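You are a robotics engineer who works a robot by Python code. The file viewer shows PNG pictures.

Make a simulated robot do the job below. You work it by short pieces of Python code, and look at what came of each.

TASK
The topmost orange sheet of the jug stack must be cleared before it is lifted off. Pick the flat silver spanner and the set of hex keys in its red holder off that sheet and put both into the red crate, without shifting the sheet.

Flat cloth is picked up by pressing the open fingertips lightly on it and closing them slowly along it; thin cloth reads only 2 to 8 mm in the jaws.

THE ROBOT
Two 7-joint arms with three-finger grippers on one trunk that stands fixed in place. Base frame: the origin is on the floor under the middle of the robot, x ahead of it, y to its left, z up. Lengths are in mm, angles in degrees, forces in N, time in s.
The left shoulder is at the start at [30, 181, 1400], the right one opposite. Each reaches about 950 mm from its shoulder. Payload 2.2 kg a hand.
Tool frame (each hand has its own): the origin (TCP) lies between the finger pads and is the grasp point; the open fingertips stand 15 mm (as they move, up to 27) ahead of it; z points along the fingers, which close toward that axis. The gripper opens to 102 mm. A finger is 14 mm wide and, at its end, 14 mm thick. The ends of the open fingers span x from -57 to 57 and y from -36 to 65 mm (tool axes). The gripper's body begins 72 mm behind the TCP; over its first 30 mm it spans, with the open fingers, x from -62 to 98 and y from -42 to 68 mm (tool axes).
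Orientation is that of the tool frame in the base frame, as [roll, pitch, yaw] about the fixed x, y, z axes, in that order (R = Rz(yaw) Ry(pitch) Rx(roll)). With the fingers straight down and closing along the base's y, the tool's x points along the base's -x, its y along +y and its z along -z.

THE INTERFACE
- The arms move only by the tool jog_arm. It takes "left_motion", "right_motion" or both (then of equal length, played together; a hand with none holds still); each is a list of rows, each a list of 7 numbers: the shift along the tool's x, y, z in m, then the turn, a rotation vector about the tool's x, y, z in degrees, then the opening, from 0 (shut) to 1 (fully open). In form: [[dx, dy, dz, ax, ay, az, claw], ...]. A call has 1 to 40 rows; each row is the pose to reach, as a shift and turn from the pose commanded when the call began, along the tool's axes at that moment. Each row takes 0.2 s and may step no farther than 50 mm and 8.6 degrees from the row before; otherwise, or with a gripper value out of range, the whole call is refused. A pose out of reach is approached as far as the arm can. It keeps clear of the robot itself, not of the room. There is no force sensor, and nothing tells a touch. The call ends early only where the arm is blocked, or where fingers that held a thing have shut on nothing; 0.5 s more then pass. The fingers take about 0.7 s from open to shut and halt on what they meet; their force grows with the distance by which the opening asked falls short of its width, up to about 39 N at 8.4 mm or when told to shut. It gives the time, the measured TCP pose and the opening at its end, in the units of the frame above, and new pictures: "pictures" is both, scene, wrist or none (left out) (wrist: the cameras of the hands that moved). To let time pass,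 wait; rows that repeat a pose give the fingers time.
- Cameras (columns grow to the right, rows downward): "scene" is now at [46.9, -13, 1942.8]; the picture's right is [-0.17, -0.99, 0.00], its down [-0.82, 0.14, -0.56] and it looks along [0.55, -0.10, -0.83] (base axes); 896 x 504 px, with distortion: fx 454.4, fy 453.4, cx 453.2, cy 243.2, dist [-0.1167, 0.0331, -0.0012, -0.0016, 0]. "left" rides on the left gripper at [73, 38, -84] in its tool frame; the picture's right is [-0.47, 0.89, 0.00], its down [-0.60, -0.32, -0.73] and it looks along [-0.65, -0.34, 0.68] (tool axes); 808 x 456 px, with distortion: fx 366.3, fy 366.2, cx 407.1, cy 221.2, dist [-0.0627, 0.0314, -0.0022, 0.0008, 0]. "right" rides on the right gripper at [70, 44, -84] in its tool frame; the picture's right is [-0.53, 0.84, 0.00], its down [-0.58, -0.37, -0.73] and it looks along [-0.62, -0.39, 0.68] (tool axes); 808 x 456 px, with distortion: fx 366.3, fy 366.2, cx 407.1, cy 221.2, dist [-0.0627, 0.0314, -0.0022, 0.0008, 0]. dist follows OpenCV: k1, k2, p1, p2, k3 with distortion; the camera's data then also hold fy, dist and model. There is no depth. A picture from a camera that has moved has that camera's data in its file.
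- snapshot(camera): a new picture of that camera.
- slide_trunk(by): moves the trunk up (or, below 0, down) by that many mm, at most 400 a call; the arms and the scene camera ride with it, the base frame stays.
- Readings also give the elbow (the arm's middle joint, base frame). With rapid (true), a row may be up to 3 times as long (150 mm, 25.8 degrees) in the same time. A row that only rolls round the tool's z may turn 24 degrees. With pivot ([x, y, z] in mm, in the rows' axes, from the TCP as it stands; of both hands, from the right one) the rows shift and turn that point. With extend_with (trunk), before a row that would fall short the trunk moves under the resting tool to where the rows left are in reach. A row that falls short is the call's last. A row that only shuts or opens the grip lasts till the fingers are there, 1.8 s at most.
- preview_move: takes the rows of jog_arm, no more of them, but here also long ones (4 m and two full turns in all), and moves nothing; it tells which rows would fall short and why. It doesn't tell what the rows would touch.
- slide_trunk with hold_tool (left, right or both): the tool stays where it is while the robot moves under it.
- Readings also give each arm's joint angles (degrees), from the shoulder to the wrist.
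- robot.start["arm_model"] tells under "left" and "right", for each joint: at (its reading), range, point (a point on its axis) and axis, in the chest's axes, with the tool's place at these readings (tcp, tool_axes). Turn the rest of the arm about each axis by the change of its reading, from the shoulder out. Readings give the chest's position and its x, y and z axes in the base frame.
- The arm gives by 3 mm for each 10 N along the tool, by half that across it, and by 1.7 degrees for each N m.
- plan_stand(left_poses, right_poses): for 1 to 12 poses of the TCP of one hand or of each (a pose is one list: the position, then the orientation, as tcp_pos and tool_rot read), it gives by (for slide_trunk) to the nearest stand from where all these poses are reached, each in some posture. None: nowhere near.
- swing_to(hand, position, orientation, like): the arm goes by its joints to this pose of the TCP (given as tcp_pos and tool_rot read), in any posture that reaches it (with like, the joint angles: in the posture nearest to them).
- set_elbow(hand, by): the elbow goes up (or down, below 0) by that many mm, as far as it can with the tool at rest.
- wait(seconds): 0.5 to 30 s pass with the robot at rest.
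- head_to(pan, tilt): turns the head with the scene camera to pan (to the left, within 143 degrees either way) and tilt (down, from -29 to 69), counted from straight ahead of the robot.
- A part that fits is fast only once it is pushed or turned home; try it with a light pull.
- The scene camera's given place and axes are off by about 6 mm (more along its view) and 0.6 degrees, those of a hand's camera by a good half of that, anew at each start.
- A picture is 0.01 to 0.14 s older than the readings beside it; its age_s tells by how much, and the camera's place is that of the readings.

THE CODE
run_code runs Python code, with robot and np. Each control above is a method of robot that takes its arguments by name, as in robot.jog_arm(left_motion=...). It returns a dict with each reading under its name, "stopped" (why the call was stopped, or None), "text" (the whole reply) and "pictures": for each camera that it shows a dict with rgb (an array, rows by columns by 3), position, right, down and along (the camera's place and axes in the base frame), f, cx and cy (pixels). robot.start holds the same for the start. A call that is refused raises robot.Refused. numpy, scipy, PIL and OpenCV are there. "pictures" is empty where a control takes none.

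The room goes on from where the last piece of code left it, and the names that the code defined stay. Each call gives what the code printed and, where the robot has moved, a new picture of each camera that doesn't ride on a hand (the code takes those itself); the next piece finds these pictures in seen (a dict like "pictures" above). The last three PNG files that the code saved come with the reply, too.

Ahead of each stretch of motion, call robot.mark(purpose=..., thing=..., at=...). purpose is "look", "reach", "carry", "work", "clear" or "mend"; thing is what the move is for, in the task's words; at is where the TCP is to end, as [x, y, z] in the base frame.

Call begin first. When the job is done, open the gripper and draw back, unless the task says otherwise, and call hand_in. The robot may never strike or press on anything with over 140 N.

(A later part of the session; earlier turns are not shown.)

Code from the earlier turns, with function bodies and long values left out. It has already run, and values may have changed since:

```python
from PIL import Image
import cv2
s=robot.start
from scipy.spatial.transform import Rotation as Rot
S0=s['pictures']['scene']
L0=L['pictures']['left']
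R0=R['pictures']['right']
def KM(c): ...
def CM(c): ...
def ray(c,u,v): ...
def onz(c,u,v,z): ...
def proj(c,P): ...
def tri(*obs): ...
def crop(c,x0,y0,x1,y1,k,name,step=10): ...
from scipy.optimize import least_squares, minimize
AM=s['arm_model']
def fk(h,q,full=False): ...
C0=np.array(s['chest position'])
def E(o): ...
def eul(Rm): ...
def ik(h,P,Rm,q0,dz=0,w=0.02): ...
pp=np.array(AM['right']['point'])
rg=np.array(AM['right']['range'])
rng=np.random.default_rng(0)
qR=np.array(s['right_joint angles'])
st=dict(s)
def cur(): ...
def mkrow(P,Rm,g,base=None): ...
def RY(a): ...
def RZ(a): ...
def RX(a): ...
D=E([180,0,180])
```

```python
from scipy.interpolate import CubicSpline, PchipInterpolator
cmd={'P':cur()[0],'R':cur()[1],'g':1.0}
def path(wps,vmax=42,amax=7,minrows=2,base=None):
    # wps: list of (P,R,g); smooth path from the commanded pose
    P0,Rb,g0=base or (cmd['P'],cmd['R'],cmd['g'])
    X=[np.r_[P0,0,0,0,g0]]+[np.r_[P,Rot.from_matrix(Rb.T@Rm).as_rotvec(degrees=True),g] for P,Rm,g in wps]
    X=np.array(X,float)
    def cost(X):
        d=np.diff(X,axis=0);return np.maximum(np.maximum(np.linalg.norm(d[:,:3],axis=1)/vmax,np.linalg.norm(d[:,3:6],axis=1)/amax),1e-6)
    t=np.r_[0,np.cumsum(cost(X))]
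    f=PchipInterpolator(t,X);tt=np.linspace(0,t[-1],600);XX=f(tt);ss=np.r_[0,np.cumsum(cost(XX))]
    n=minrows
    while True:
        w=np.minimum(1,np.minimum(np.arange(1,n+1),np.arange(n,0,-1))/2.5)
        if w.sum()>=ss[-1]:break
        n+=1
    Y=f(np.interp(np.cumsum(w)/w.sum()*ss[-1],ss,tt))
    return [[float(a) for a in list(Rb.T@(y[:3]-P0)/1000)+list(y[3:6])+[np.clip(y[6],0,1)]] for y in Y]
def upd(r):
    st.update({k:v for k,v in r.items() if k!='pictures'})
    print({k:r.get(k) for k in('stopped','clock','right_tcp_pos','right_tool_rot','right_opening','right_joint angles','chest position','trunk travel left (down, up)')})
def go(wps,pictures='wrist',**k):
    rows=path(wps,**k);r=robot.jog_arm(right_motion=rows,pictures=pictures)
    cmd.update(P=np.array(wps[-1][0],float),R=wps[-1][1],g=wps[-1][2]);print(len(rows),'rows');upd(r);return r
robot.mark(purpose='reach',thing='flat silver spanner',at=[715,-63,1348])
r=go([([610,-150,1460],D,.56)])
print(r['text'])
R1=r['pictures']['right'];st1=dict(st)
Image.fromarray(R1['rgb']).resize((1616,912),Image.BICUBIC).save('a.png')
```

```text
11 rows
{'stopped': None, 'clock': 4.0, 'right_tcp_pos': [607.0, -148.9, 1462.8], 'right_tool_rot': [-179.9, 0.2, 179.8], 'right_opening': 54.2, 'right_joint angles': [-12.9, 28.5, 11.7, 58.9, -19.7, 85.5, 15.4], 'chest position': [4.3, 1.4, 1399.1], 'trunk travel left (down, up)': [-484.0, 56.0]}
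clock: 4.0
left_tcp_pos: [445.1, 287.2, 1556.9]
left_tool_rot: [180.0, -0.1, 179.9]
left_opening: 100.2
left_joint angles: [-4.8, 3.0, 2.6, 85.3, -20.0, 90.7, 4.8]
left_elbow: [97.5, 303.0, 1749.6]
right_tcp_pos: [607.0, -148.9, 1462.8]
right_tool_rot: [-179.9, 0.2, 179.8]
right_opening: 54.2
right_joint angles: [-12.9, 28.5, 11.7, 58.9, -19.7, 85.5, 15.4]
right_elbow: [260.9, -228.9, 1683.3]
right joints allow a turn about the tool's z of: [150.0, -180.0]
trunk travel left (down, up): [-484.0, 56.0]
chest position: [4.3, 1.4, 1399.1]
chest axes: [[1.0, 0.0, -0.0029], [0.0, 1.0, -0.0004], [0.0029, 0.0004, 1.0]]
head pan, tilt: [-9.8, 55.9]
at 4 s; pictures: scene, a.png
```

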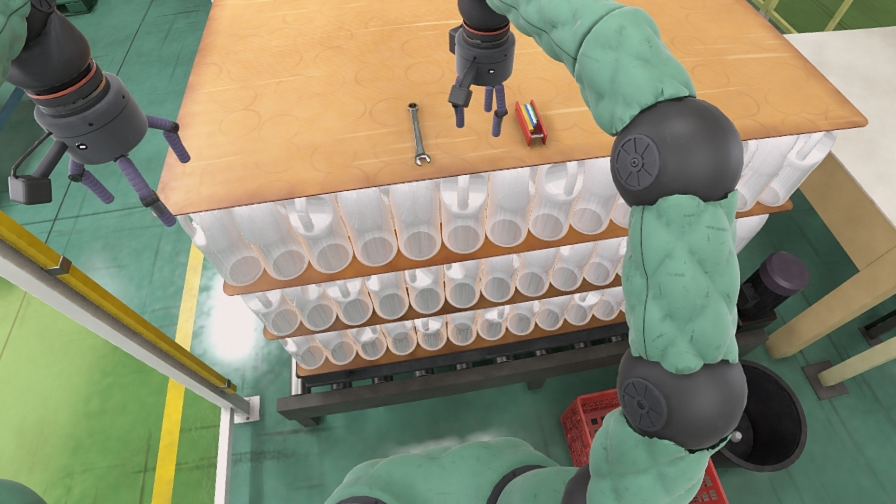

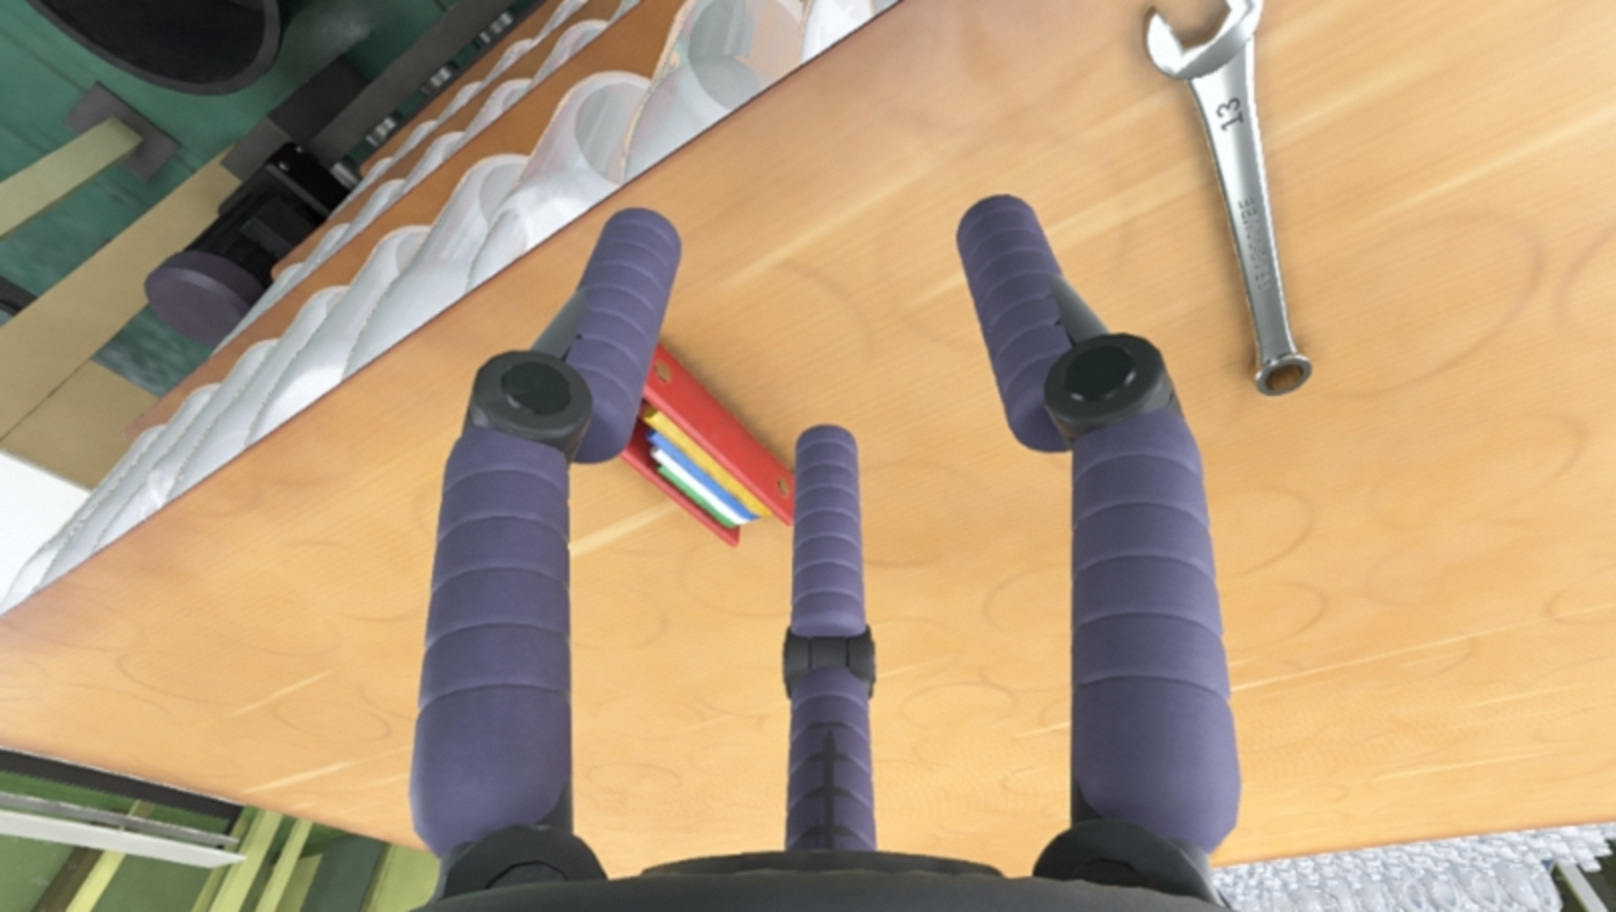

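```python
r=robot.snapshot(camera='right');print(r['text']);R1b=r['pictures']['right']
print(R1['position'],R1b['position'],R1['along'],R1b['along'])
S1=seen['scene'];print({a:b for a,b in S1.items() if a!='rgb'})
crop(R1b,555,0,675,210,5,'a.png')
crop(R1b,290,160,420,285,8,'b.png')
print('ring',tri((S0,411.8,105),(L0,326.5,308),(R1,641.5,187.5)),tri((L0,326.5,308),(R1,641.5,187.5)))
print('jaw',tri((S0,421.3,155.5),(L0,266,261),(R1,600,24)))
print('white',tri((R0,636,238.5),(R1,327,225)))
```

```text
taken
[ 537.6 -103.7 1547.7] [ 537.6 -103.7 1547.7] [ 0.6203 -0.3925 -0.6792] [ 0.6203 -0.3925 -0.6792]
{'position': array([  49.1,  -11.8, 1942.8]), 'right': array([-1.703e-01, -9.854e-01,  9.000e-04]), 'down': array([-0.8174,  0.1408, -0.5586]), 'along': array([ 0.5503, -0.0959, -0.8295]), 'f': 454.4, 'cx': 453.2, 'cy': 243.2, 'fy': 453.4, 'dist': array([-0.1167,  0.0331, -0.0012, -0.0016,  0.    ]), 'model': 'radial', 'age_s': 0.021}
ring (array([ 799.4,  -52.9, 1333.5]), [6.5, 5.9, 4.3]) (array([ 796. ,  -49.4, 1333.3]), [3.7, 3.7])
jaw (array([ 656. ,  -54.2, 1329.3]), [5.9, 6.1, 3.9])
white (array([ 687.8, -275.5, 1348.9]), [0.0, 0.0])
at 4 s; pictures: a.png, b.png
```

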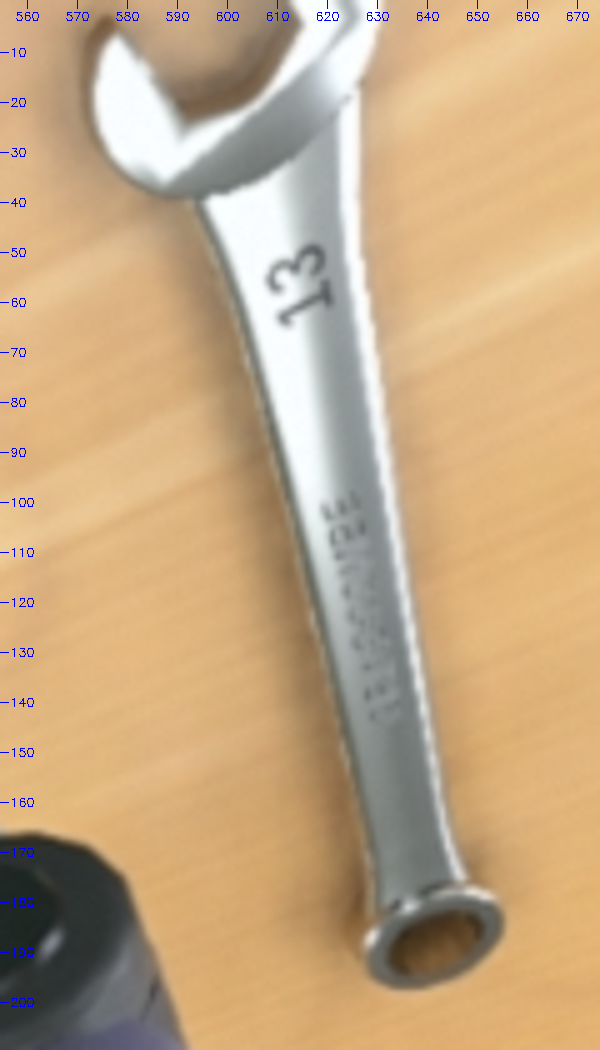

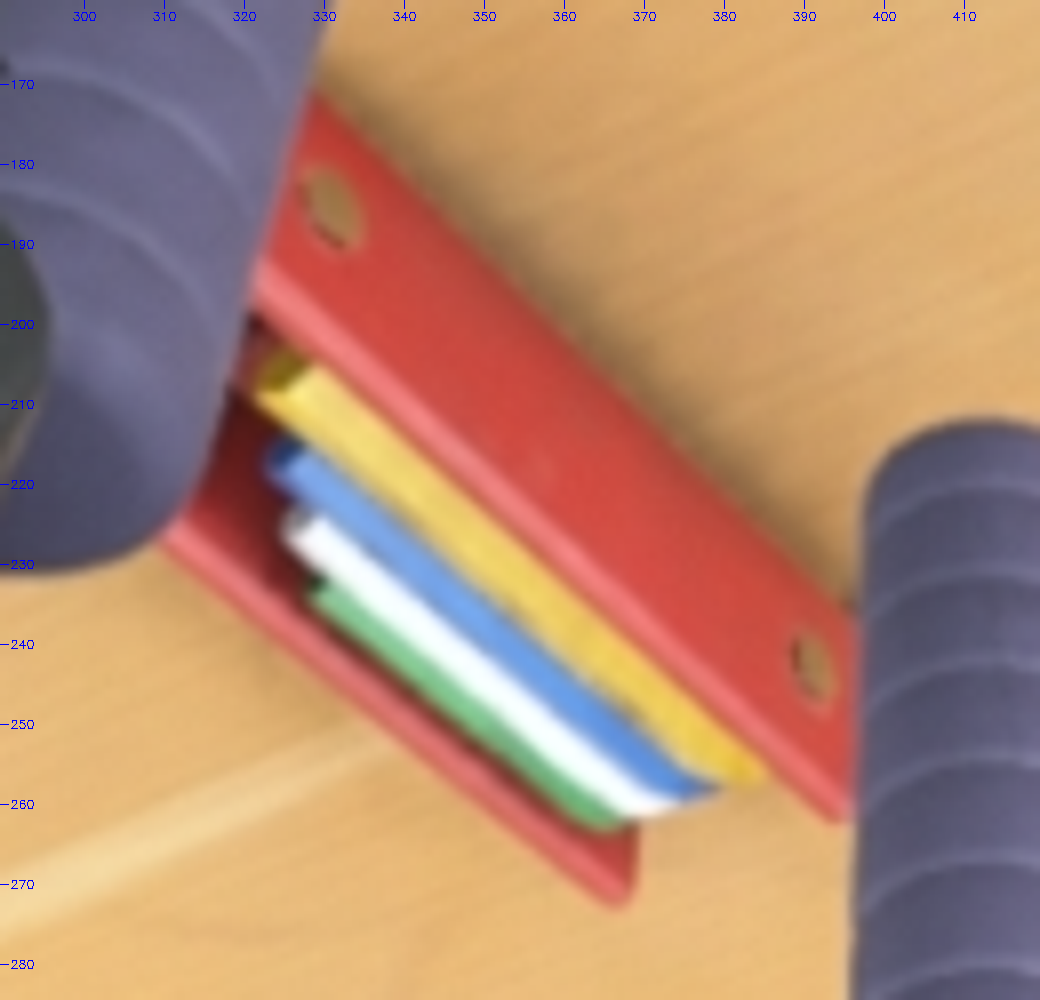

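```python
def edgepts(c,p0,p1,n=14,w=4):
    g=c['rgb'].astype(float).sum(2);out=[]
    for t in np.linspace(0,1,n):
        u=int(round(p0[0]+t*(p1[0]-p0[0])));v=int(round(p0[1]+t*(p1[1]-p0[1])))
        col=g[v-w:v+w+1,u];i=np.argmin(col)
        if 0<i<2*w:
            a,b,cc=col[i-1:i+2];out.append((u,v-w+i+0.5*(a-cc)/(a-2*b+cc)))
    return out
e0=edgepts(R0,(440,250),(590,190),6)+edgepts(R0,(700,149),(800,110),4)
e1=edgepts(R1,(100,241),(285,109),6)+edgepts(R1,(330,80),(430,12),4)
for z in (1316,1320,1324,1328):
    print(z,[tuple(onz(R0,u,v,z)[:2].round(1).tolist()) for u,v in e0])
    print(z,[tuple(onz(R1,u,v,z)[:2].round(1).tolist()) for u,v in e1])
for z in (1324,1328):
    print(z,[onz(R1,u,v,z).round(1) for u,v in [(641.5,187.5),(600,24),(611,100),(633,100),(602,60),(629,60),(627,160),(643,160)]])
def ortho(c,z,x0,x1,y0,y1,k=4):
    xs=np.arange(x1,x0,-1/k);ys=np.arange(y1,y0,-1/k)
    X,Y=np.meshgrid(xs,ys,indexing='ij');uv=proj(c,np.c_[X.ravel(),Y.ravel(),np.full(X.size,z)]).reshape(*X.shape,2).astype(np.float32)
    return cv2.remap(c['rgb'],uv[...,0],uv[...,1],cv2.INTER_CUBIC)
# finger tips in tool frame
def tipuv(c,stt,Rr,zt):
    P=np.array(stt['right_tcp_pos']);Rm=E(stt['right_tool_rot'])
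    return [proj(c,P+Rm@np.array([Rr*np.cos(np.radians(a)),Rr*np.sin(np.radians(a)),zt]))[0].round(1) for a in(90,210,330)]
def drawtips(c,stt,Rr,zts,name):
    P=np.array(stt['right_tcp_pos']);Rm=E(stt['right_tool_rot'])
    a=np.array(Image.fromarray(c['rgb']).resize((1616,912),Image.BICUBIC)).copy()
    th=np.linspace(0,2*np.pi,40)
    for an in (90,210,330):
      for zt in zts:
        pts=np.c_[Rr*np.cos(np.radians(an))+7*np.cos(th),Rr*np.sin(np.radians(an))+7*np.sin(th),np.full(40,zt)]
        uv=(proj(c,P+pts@Rm.T)+.5)*2-.5;cv2.polylines(a,[uv.round().astype(np.int32)],True,(0,255,0),1)
    Image.fromarray(a).save(name)
drawtips(R0,s,56.8,[15,-15],'a.png');drawtips(R1,st1,34.1,[25,-5],'b.png')
```

```text
1316 [(610.7, -507.0), (611.0, -461.3), (611.1, -418.5), (611.2, -378.1), (611.3, -340.1), (611.5, -304.1), (611.8, -188.0), (612.1, -157.9), (611.7, -129.3), (611.9, -104.0)]
1316 [(605.5, -517.6), (605.7, -446.5), (605.7, -385.5), (605.9, -333.6), (606.0, -288.4), (605.9, -248.9), (606.0, -206.8), (606.1, -179.5), (606.1, -153.6), (606.3, -130.7)]
1320 [(606.2, -504.9), (606.5, -459.7), (606.6, -417.4), (606.7, -377.5), (606.8, -340.0), (607.0, -304.5), (607.3, -189.8), (607.5, -160.0), (607.2, -131.8), (607.4, -106.9)]
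1320 [(604.3, -510.5), (604.5, -440.6), (604.5, -380.6), (604.7, -329.6), (604.8, -285.2), (604.8, -246.3), (604.8, -205.1), (604.9, -178.2), (604.9, -152.7), (605.1, -130.2)]
1324 [(601.7, -502.7), (602.0, -458.1), (602.1, -416.3), (602.2, -377.0), (602.3, -339.9), (602.5, -304.8), (602.8, -191.6), (603.0, -162.2), (602.7, -134.4), (602.9, -109.7)]
1324 [(603.2, -503.3), (603.3, -434.6), (603.3, -375.8), (603.6, -325.7), (603.6, -282.0), (603.6, -243.8), (603.6, -203.3), (603.7, -176.9), (603.7, -151.9), (604.0, -129.7)]
1328 [(597.2, -500.5), (597.5, -456.5), (597.6, -415.2), (597.7, -376.4), (597.8, -339.8), (598.0, -305.2), (598.3, -193.4), (598.5, -164.4), (598.1, -136.9), (598.3, -112.6)]
1328 [(602.0, -496.2), (602.1, -428.7), (602.1, -370.9), (602.4, -321.7), (602.4, -278.8), (602.4, -241.3), (602.4, -201.5), (602.6, -175.6), (602.5, -151.0), (602.8, -129.3)]
1324 [array([ 813.4,  -46.1, 1324. ]), array([ 661. ,  -49.1, 1324. ]), array([ 715.2,  -53. , 1324. ]), array([ 723.2,  -40.2, 1324. ]), array([ 683.5,  -52.6, 1324. ]), array([ 692.5,  -38.1, 1324. ]), array([ 775.7,  -52. , 1324. ]), array([ 782.5,  -41.2, 1324. ])]
1328 [array([ 808.5,  -47.1, 1328. ]), array([ 658.8,  -50.1, 1328. ]), array([ 712. ,  -53.9, 1328. ]), array([ 719.9,  -41.3, 1328. ]), array([ 680.9,  -53.5, 1328. ]), array([ 689.8,  -39.3, 1328. ]), array([ 771.4,  -52.9, 1328. ]), array([ 778.1,  -42.3, 1328. ])]
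at 4 s; pictures: a.png, b.png
```

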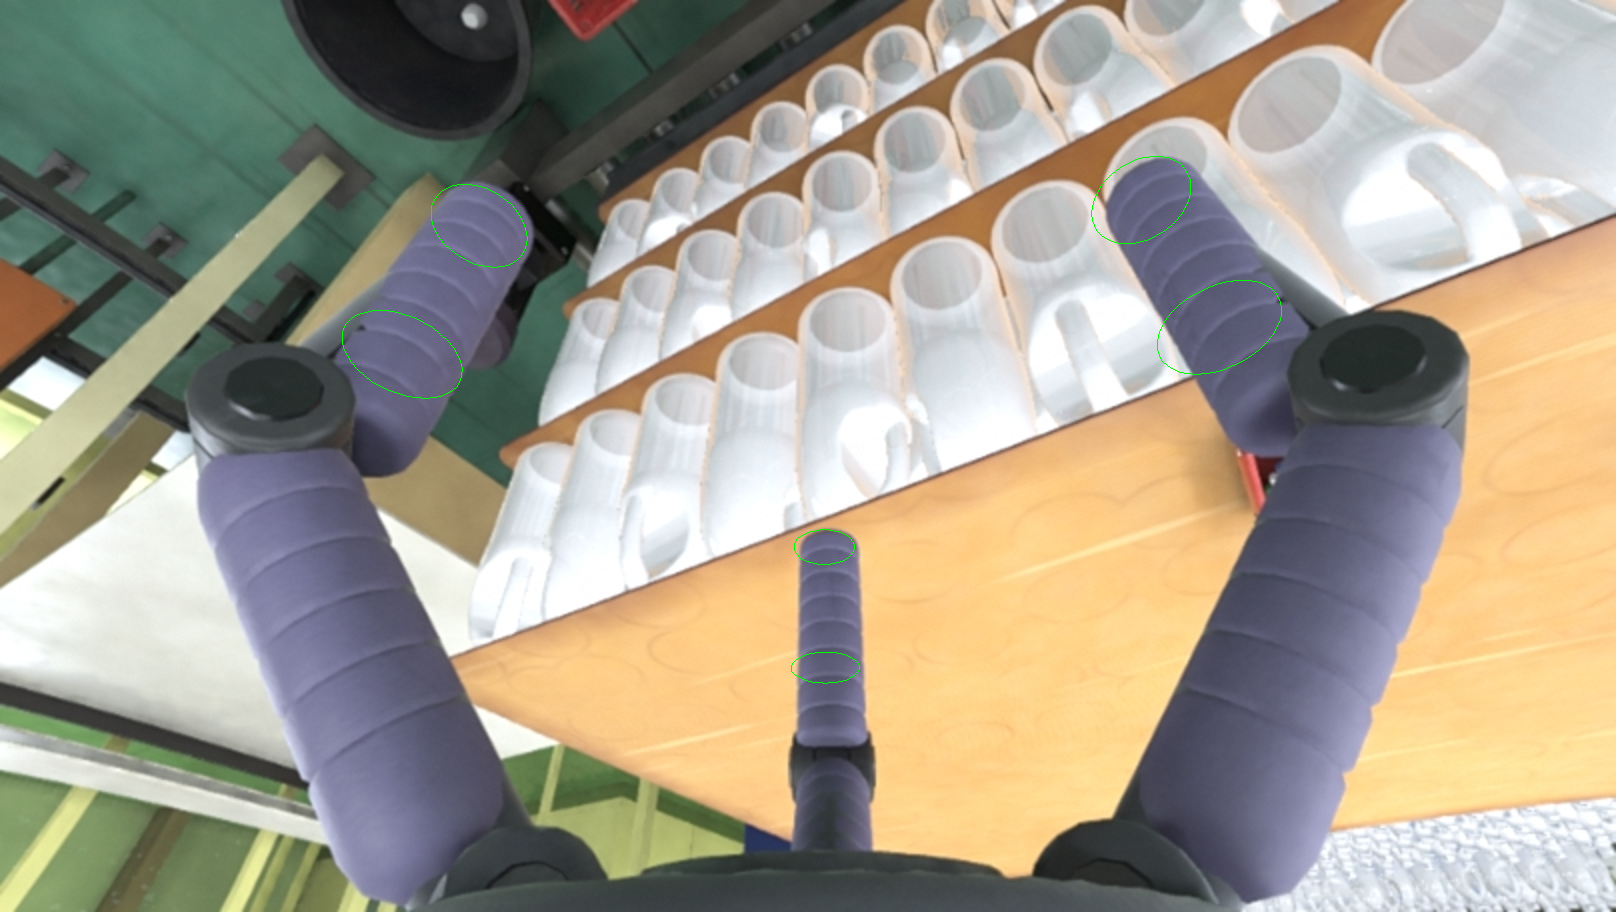

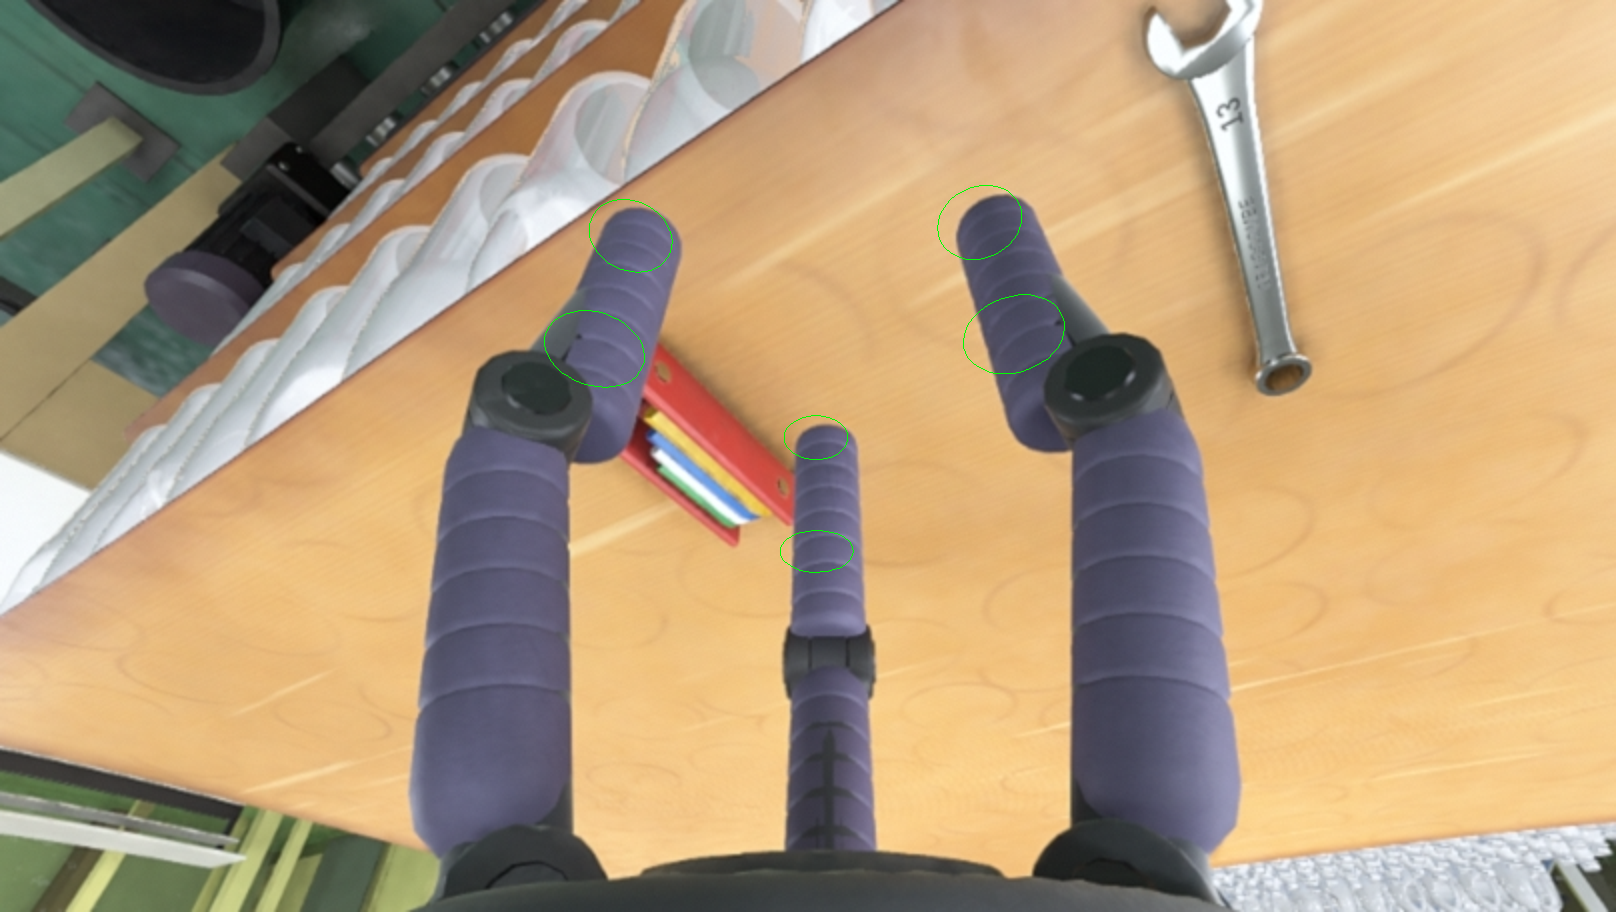

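```python
w=[([706,-52,1385],D,.56)]
pv=robot.preview_move(right_motion=path(w));print(pv['text'])
if 'every row' in pv['text']:
    robot.mark(purpose='reach',thing='flat silver spanner',at=[715,-52,1350])
    r=go(w)
    R2=r['pictures']['right'];st2=dict(st)
    print(R2['position'],R2['along'])
    drawtips(R2,st2,34.1,[25],'a.png')
    Image.fromarray(np.hstack([ortho(R1,1327,620,830,-100,0),ortho(R2,1327,620,830,-100,0)])).save('b.png')
```

```text
every row is in reach
6 rows
{'stopped': None, 'clock': 6.5, 'right_tcp_pos': [704.6, -51.0, 1387.4], 'right_tool_rot': [-179.8, 0.2, 179.8], 'right_opening': 54.2, 'right_joint angles': [-16.3, 62.1, 1.0, 29.2, -19.4, 93.0, 16.4], 'chest position': [4.7, 0.9, 1397.1], 'trunk travel left (down, up)': [-484.0, 56.0]}
[ 634.4   -7.5 1470.1] [ 0.6196 -0.3931 -0.6793]
at 6 s; pictures: scene, a.png, b.png
```

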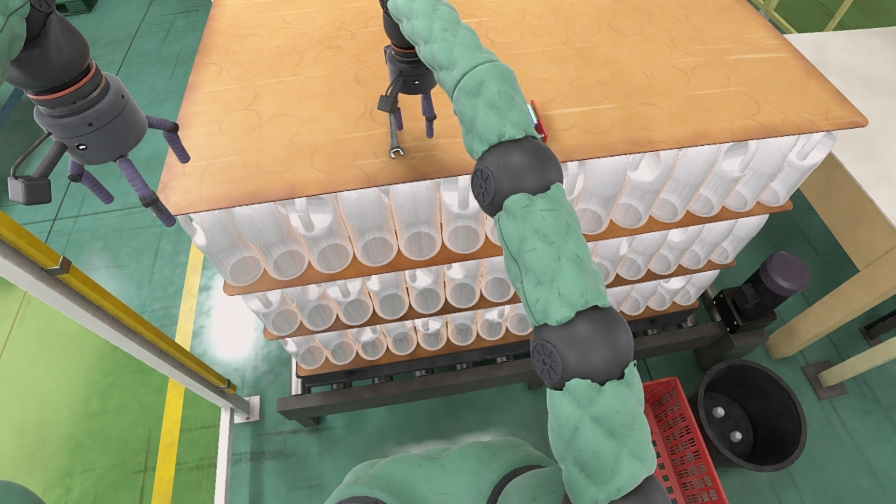

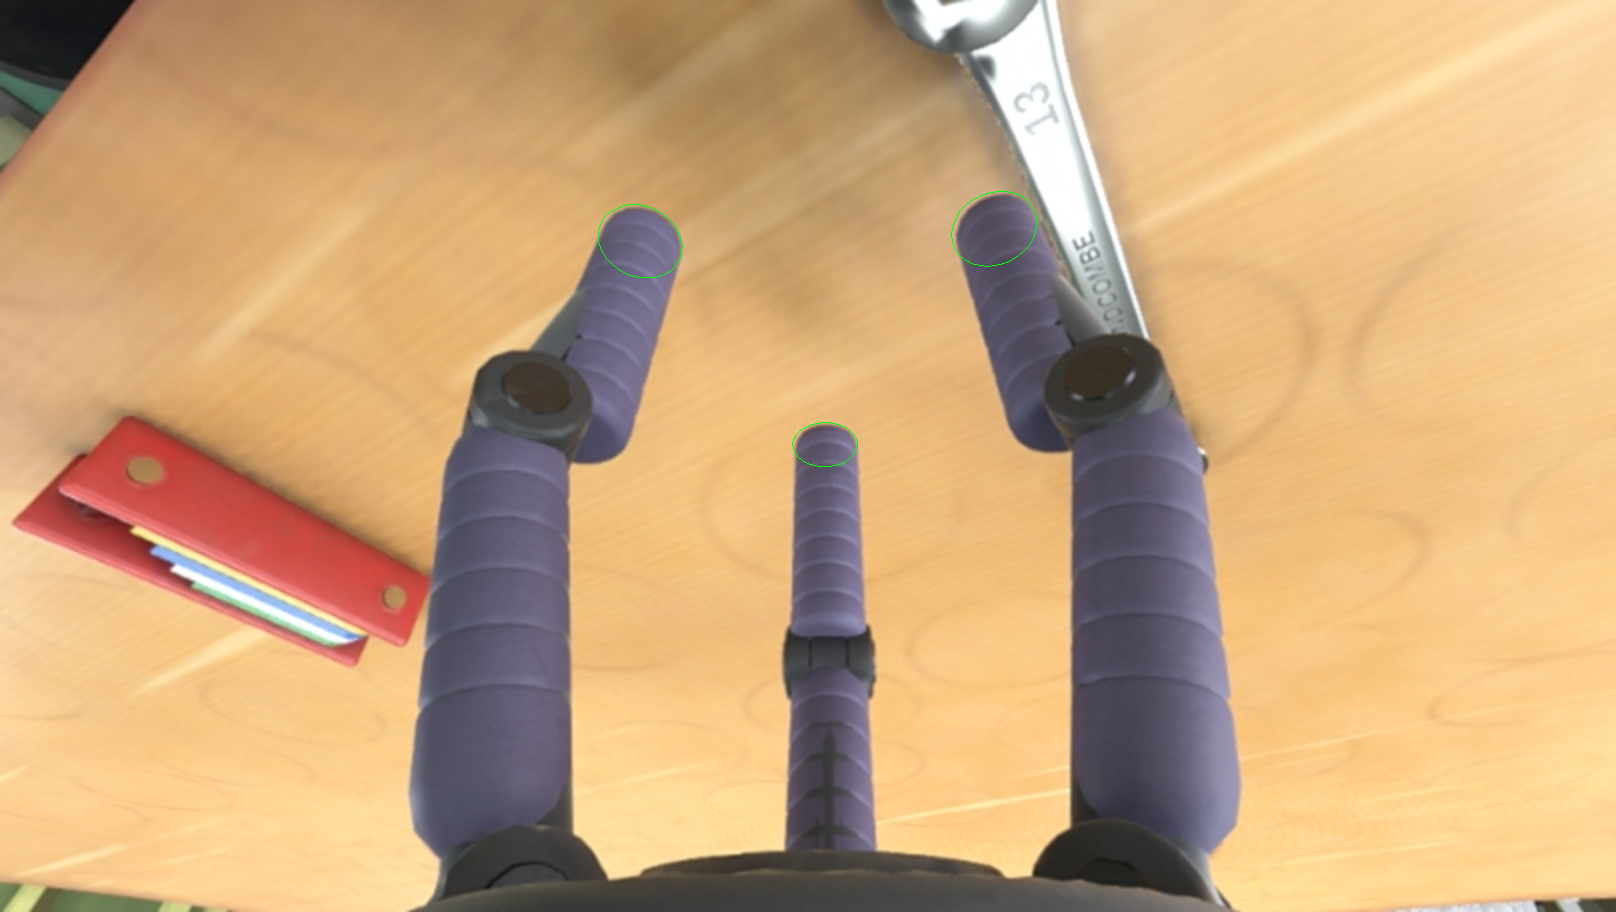

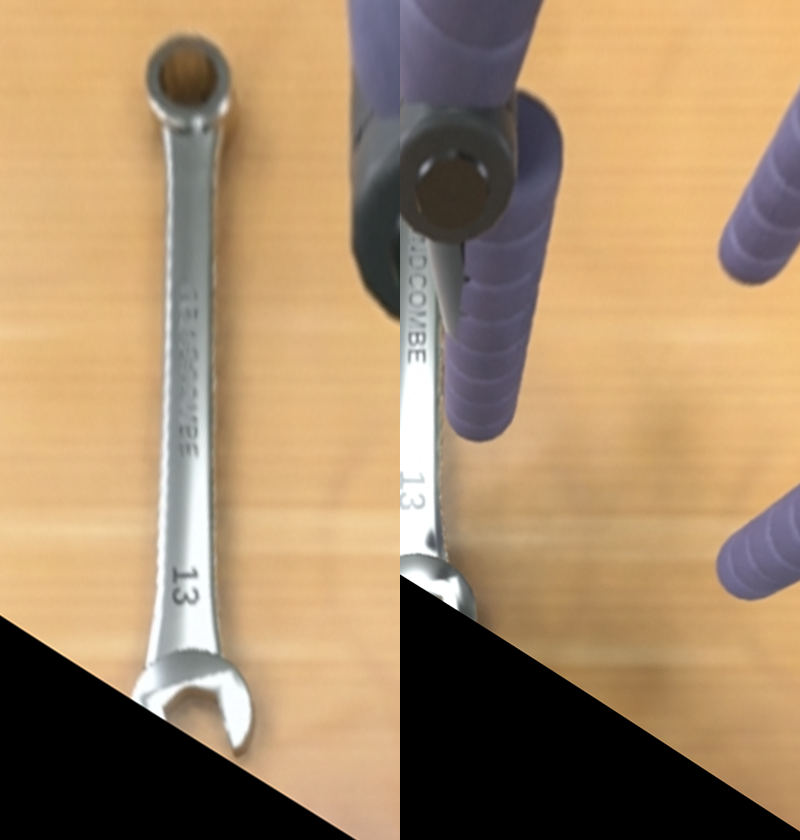

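```python
R2b=robot.snapshot(camera='right')['pictures']['right'];L2=robot.snapshot(camera='left')['pictures']['left'];S2=robot.snapshot(camera='scene')['pictures']['scene']
Image.fromarray(np.hstack([ortho(R2,1327,640,860,-50,40),ortho(R2b,1327,640,860,-50,40),ortho(L2,1327,640,860,-50,40),ortho(L0,1327,640-24,860-24,-50-44,40-44)])).save('a.png')
Image.fromarray(np.hstack([ortho(R1,1323,590,900,-330,100,2),ortho(R2b,1323,590,900,-330,100,2)])).save('b.png')
crop(L2,220,200,400,380,5,'c.png')
print('rivets',tri((R1,331,185.3),(R2,72.3,234.7)),tri((R1,391.2,243),(R2,196.7,298.7)))
print('far top corners',tri((R1,367,272),(R2,177,332)),tri((R1,394.5,261.5),(R2,201.5,321.5)))
for x in (710,718,725,735):
  for lean in (0,2,4,7):
    r=robot.preview_move(right_motion=path([([x,-7,1350],RY(-lean)@D,.56)]));print(x,lean,r['text'][:150])
```

```text
rivets (array([ 662.2, -250.7, 1339.4]), [0.6, 0.6]) (array([ 742.6, -250.5, 1340.1]), [0.8, 0.8])
far top corners (array([ 754.3, -285.4, 1351.5]), [0.7, 0.7]) (array([ 754. , -254.5, 1351.6]), [0.9, 0.9])
710 0 every row is in reach
710 2 every row is in reach
710 4 every row is in reach
710 7 every row is in reach
718 0 every row is in reach
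718 2 every row is in reach
718 4 every row is in reach
718 7 every row is in reach
725 0 right hand would fall short: row 2, 3 (row 2: the arm is stretched; short by 11.0 mm and 0.0 degrees; the last pose is in reach with the trunk moved b
725 2 every row is in reach
725 4 every row is in reach
725 7 every row is in reach
735 0 right hand would fall short: row 2, 3 (row 2: the arm is stretched; short by 22.0 mm and 0.0 degrees; no clear posture reaches the last pose from here
735 2 right hand would fall short: row 2, 3 (row 2: the arm is stretched; short by 12.0 mm and 0.0 degrees; the last pose is in reach with the trunk moved b
735 4 every row is in reach
735 7 every row is in reach
at 6 s; pictures: scene, a.png, b.png, c.png
```

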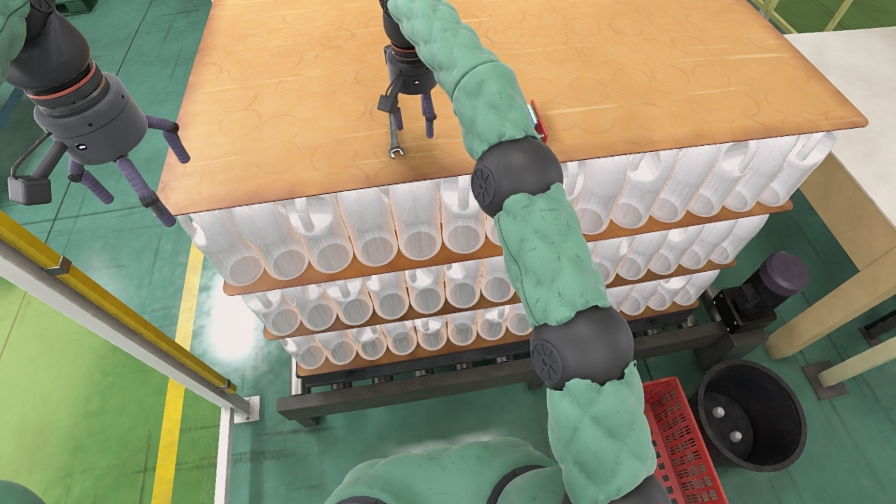

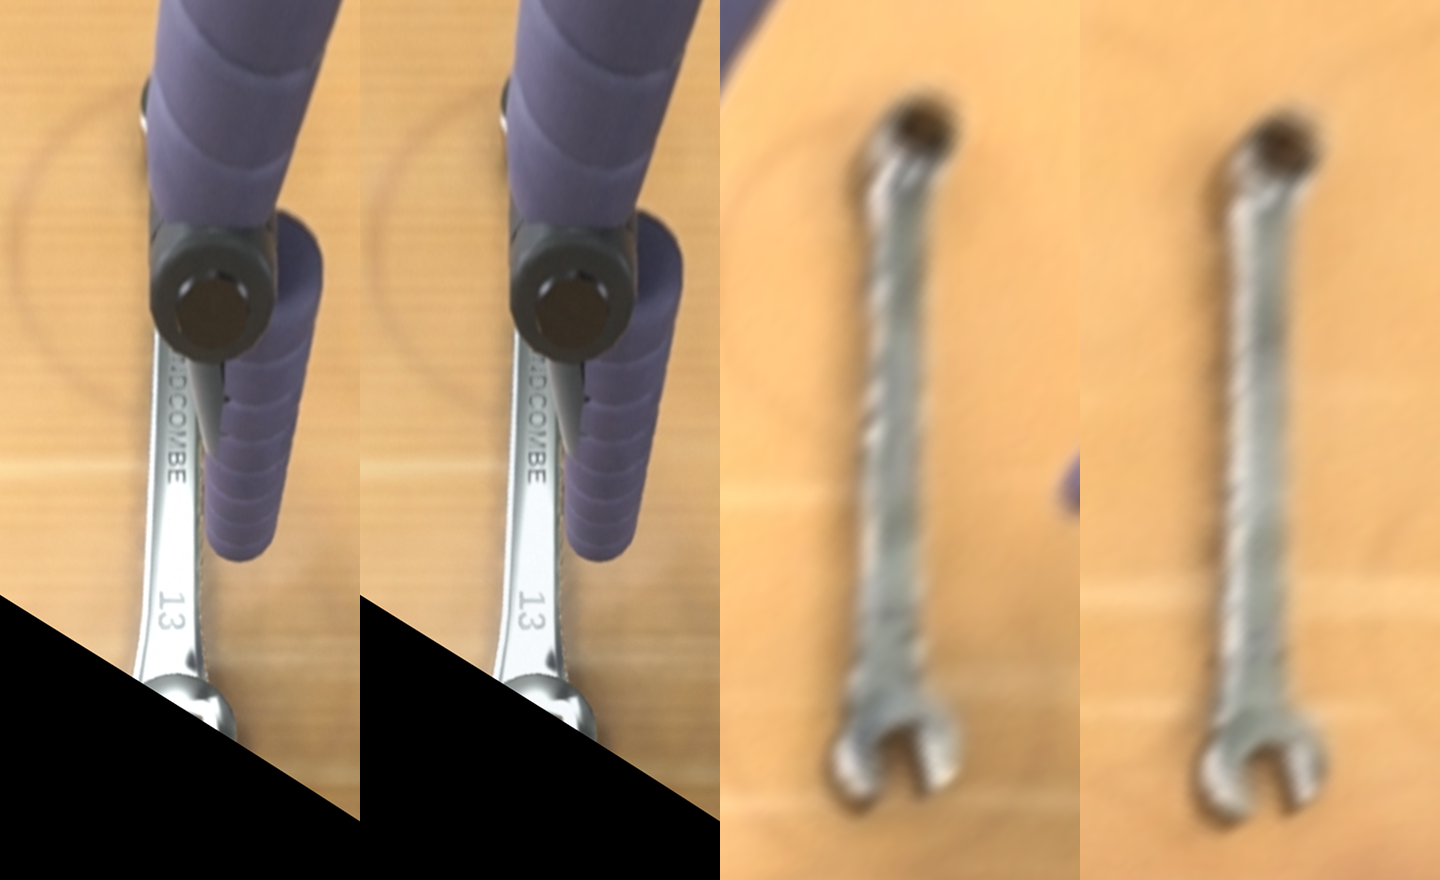

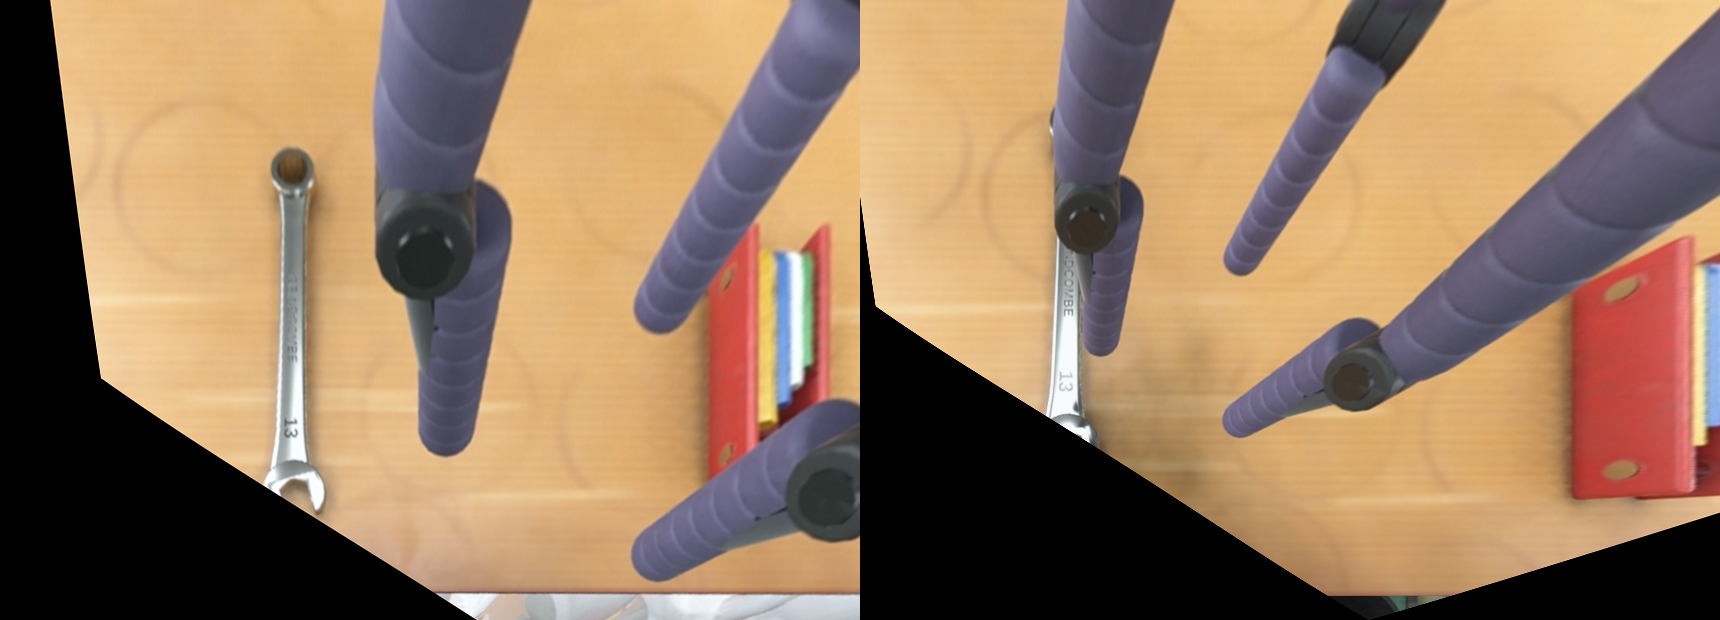

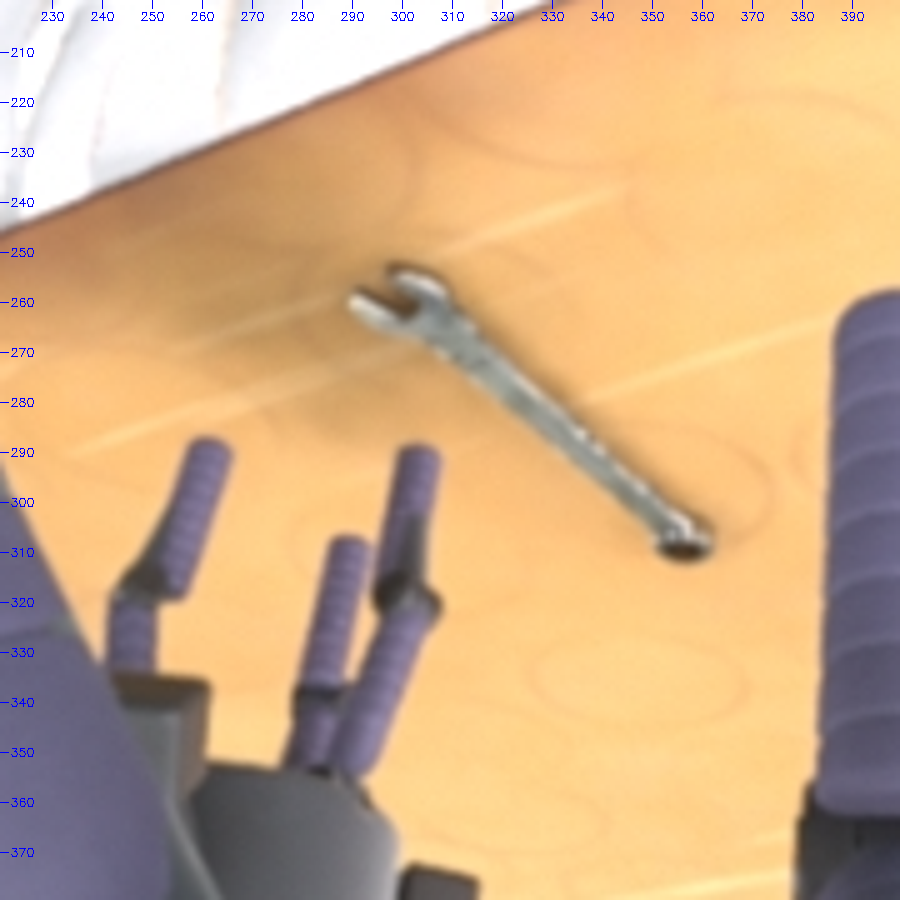

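```python
G=RZ(-1)@RY(-2.5)@D
w=[([721,-8,1368],G,.5)]
pv=robot.preview_move(right_motion=path(w));print(pv['text'])
if 'every row' in pv['text']:
    robot.mark(purpose='reach',thing='flat silver spanner',at=[723,-8,1351])
    r=go(w,minrows=3)
    R3=r['pictures']['right'];st3=dict(st)
    L3=robot.snapshot(camera='left')['pictures']['left']
    print(R3['position'],R3['along'])
    drawtips(R3,st3,st3['right_opening']/2+7,[25],'a.png')
    Image.fromarray(np.hstack([ortho(R2,1328,640,860,-50,40),ortho(R3,1328,640,860,-50,40)])).save('b.png')
    crop(L3,260,220,400,360,6,'c.png')
```

```text
every row is in reach
3 rows
{'stopped': None, 'clock': 7.8, 'right_tcp_pos': [719.8, -7.2, 1371.0], 'right_tool_rot': [-179.9, 2.5, 179.1], 'right_opening': 49.2, 'right_joint angles': [-18.9, 77.5, -8.4, 17.3, -20.0, 97.2, 17.4], 'chest position': [4.7, 0.9, 1397.1], 'trunk travel left (down, up)': [-484.0, 56.0]}
[ 647.9   37.5 1451. ] [ 0.6412 -0.4013 -0.6541]
at 8 s; pictures: scene, a.png, b.png, c.png
```

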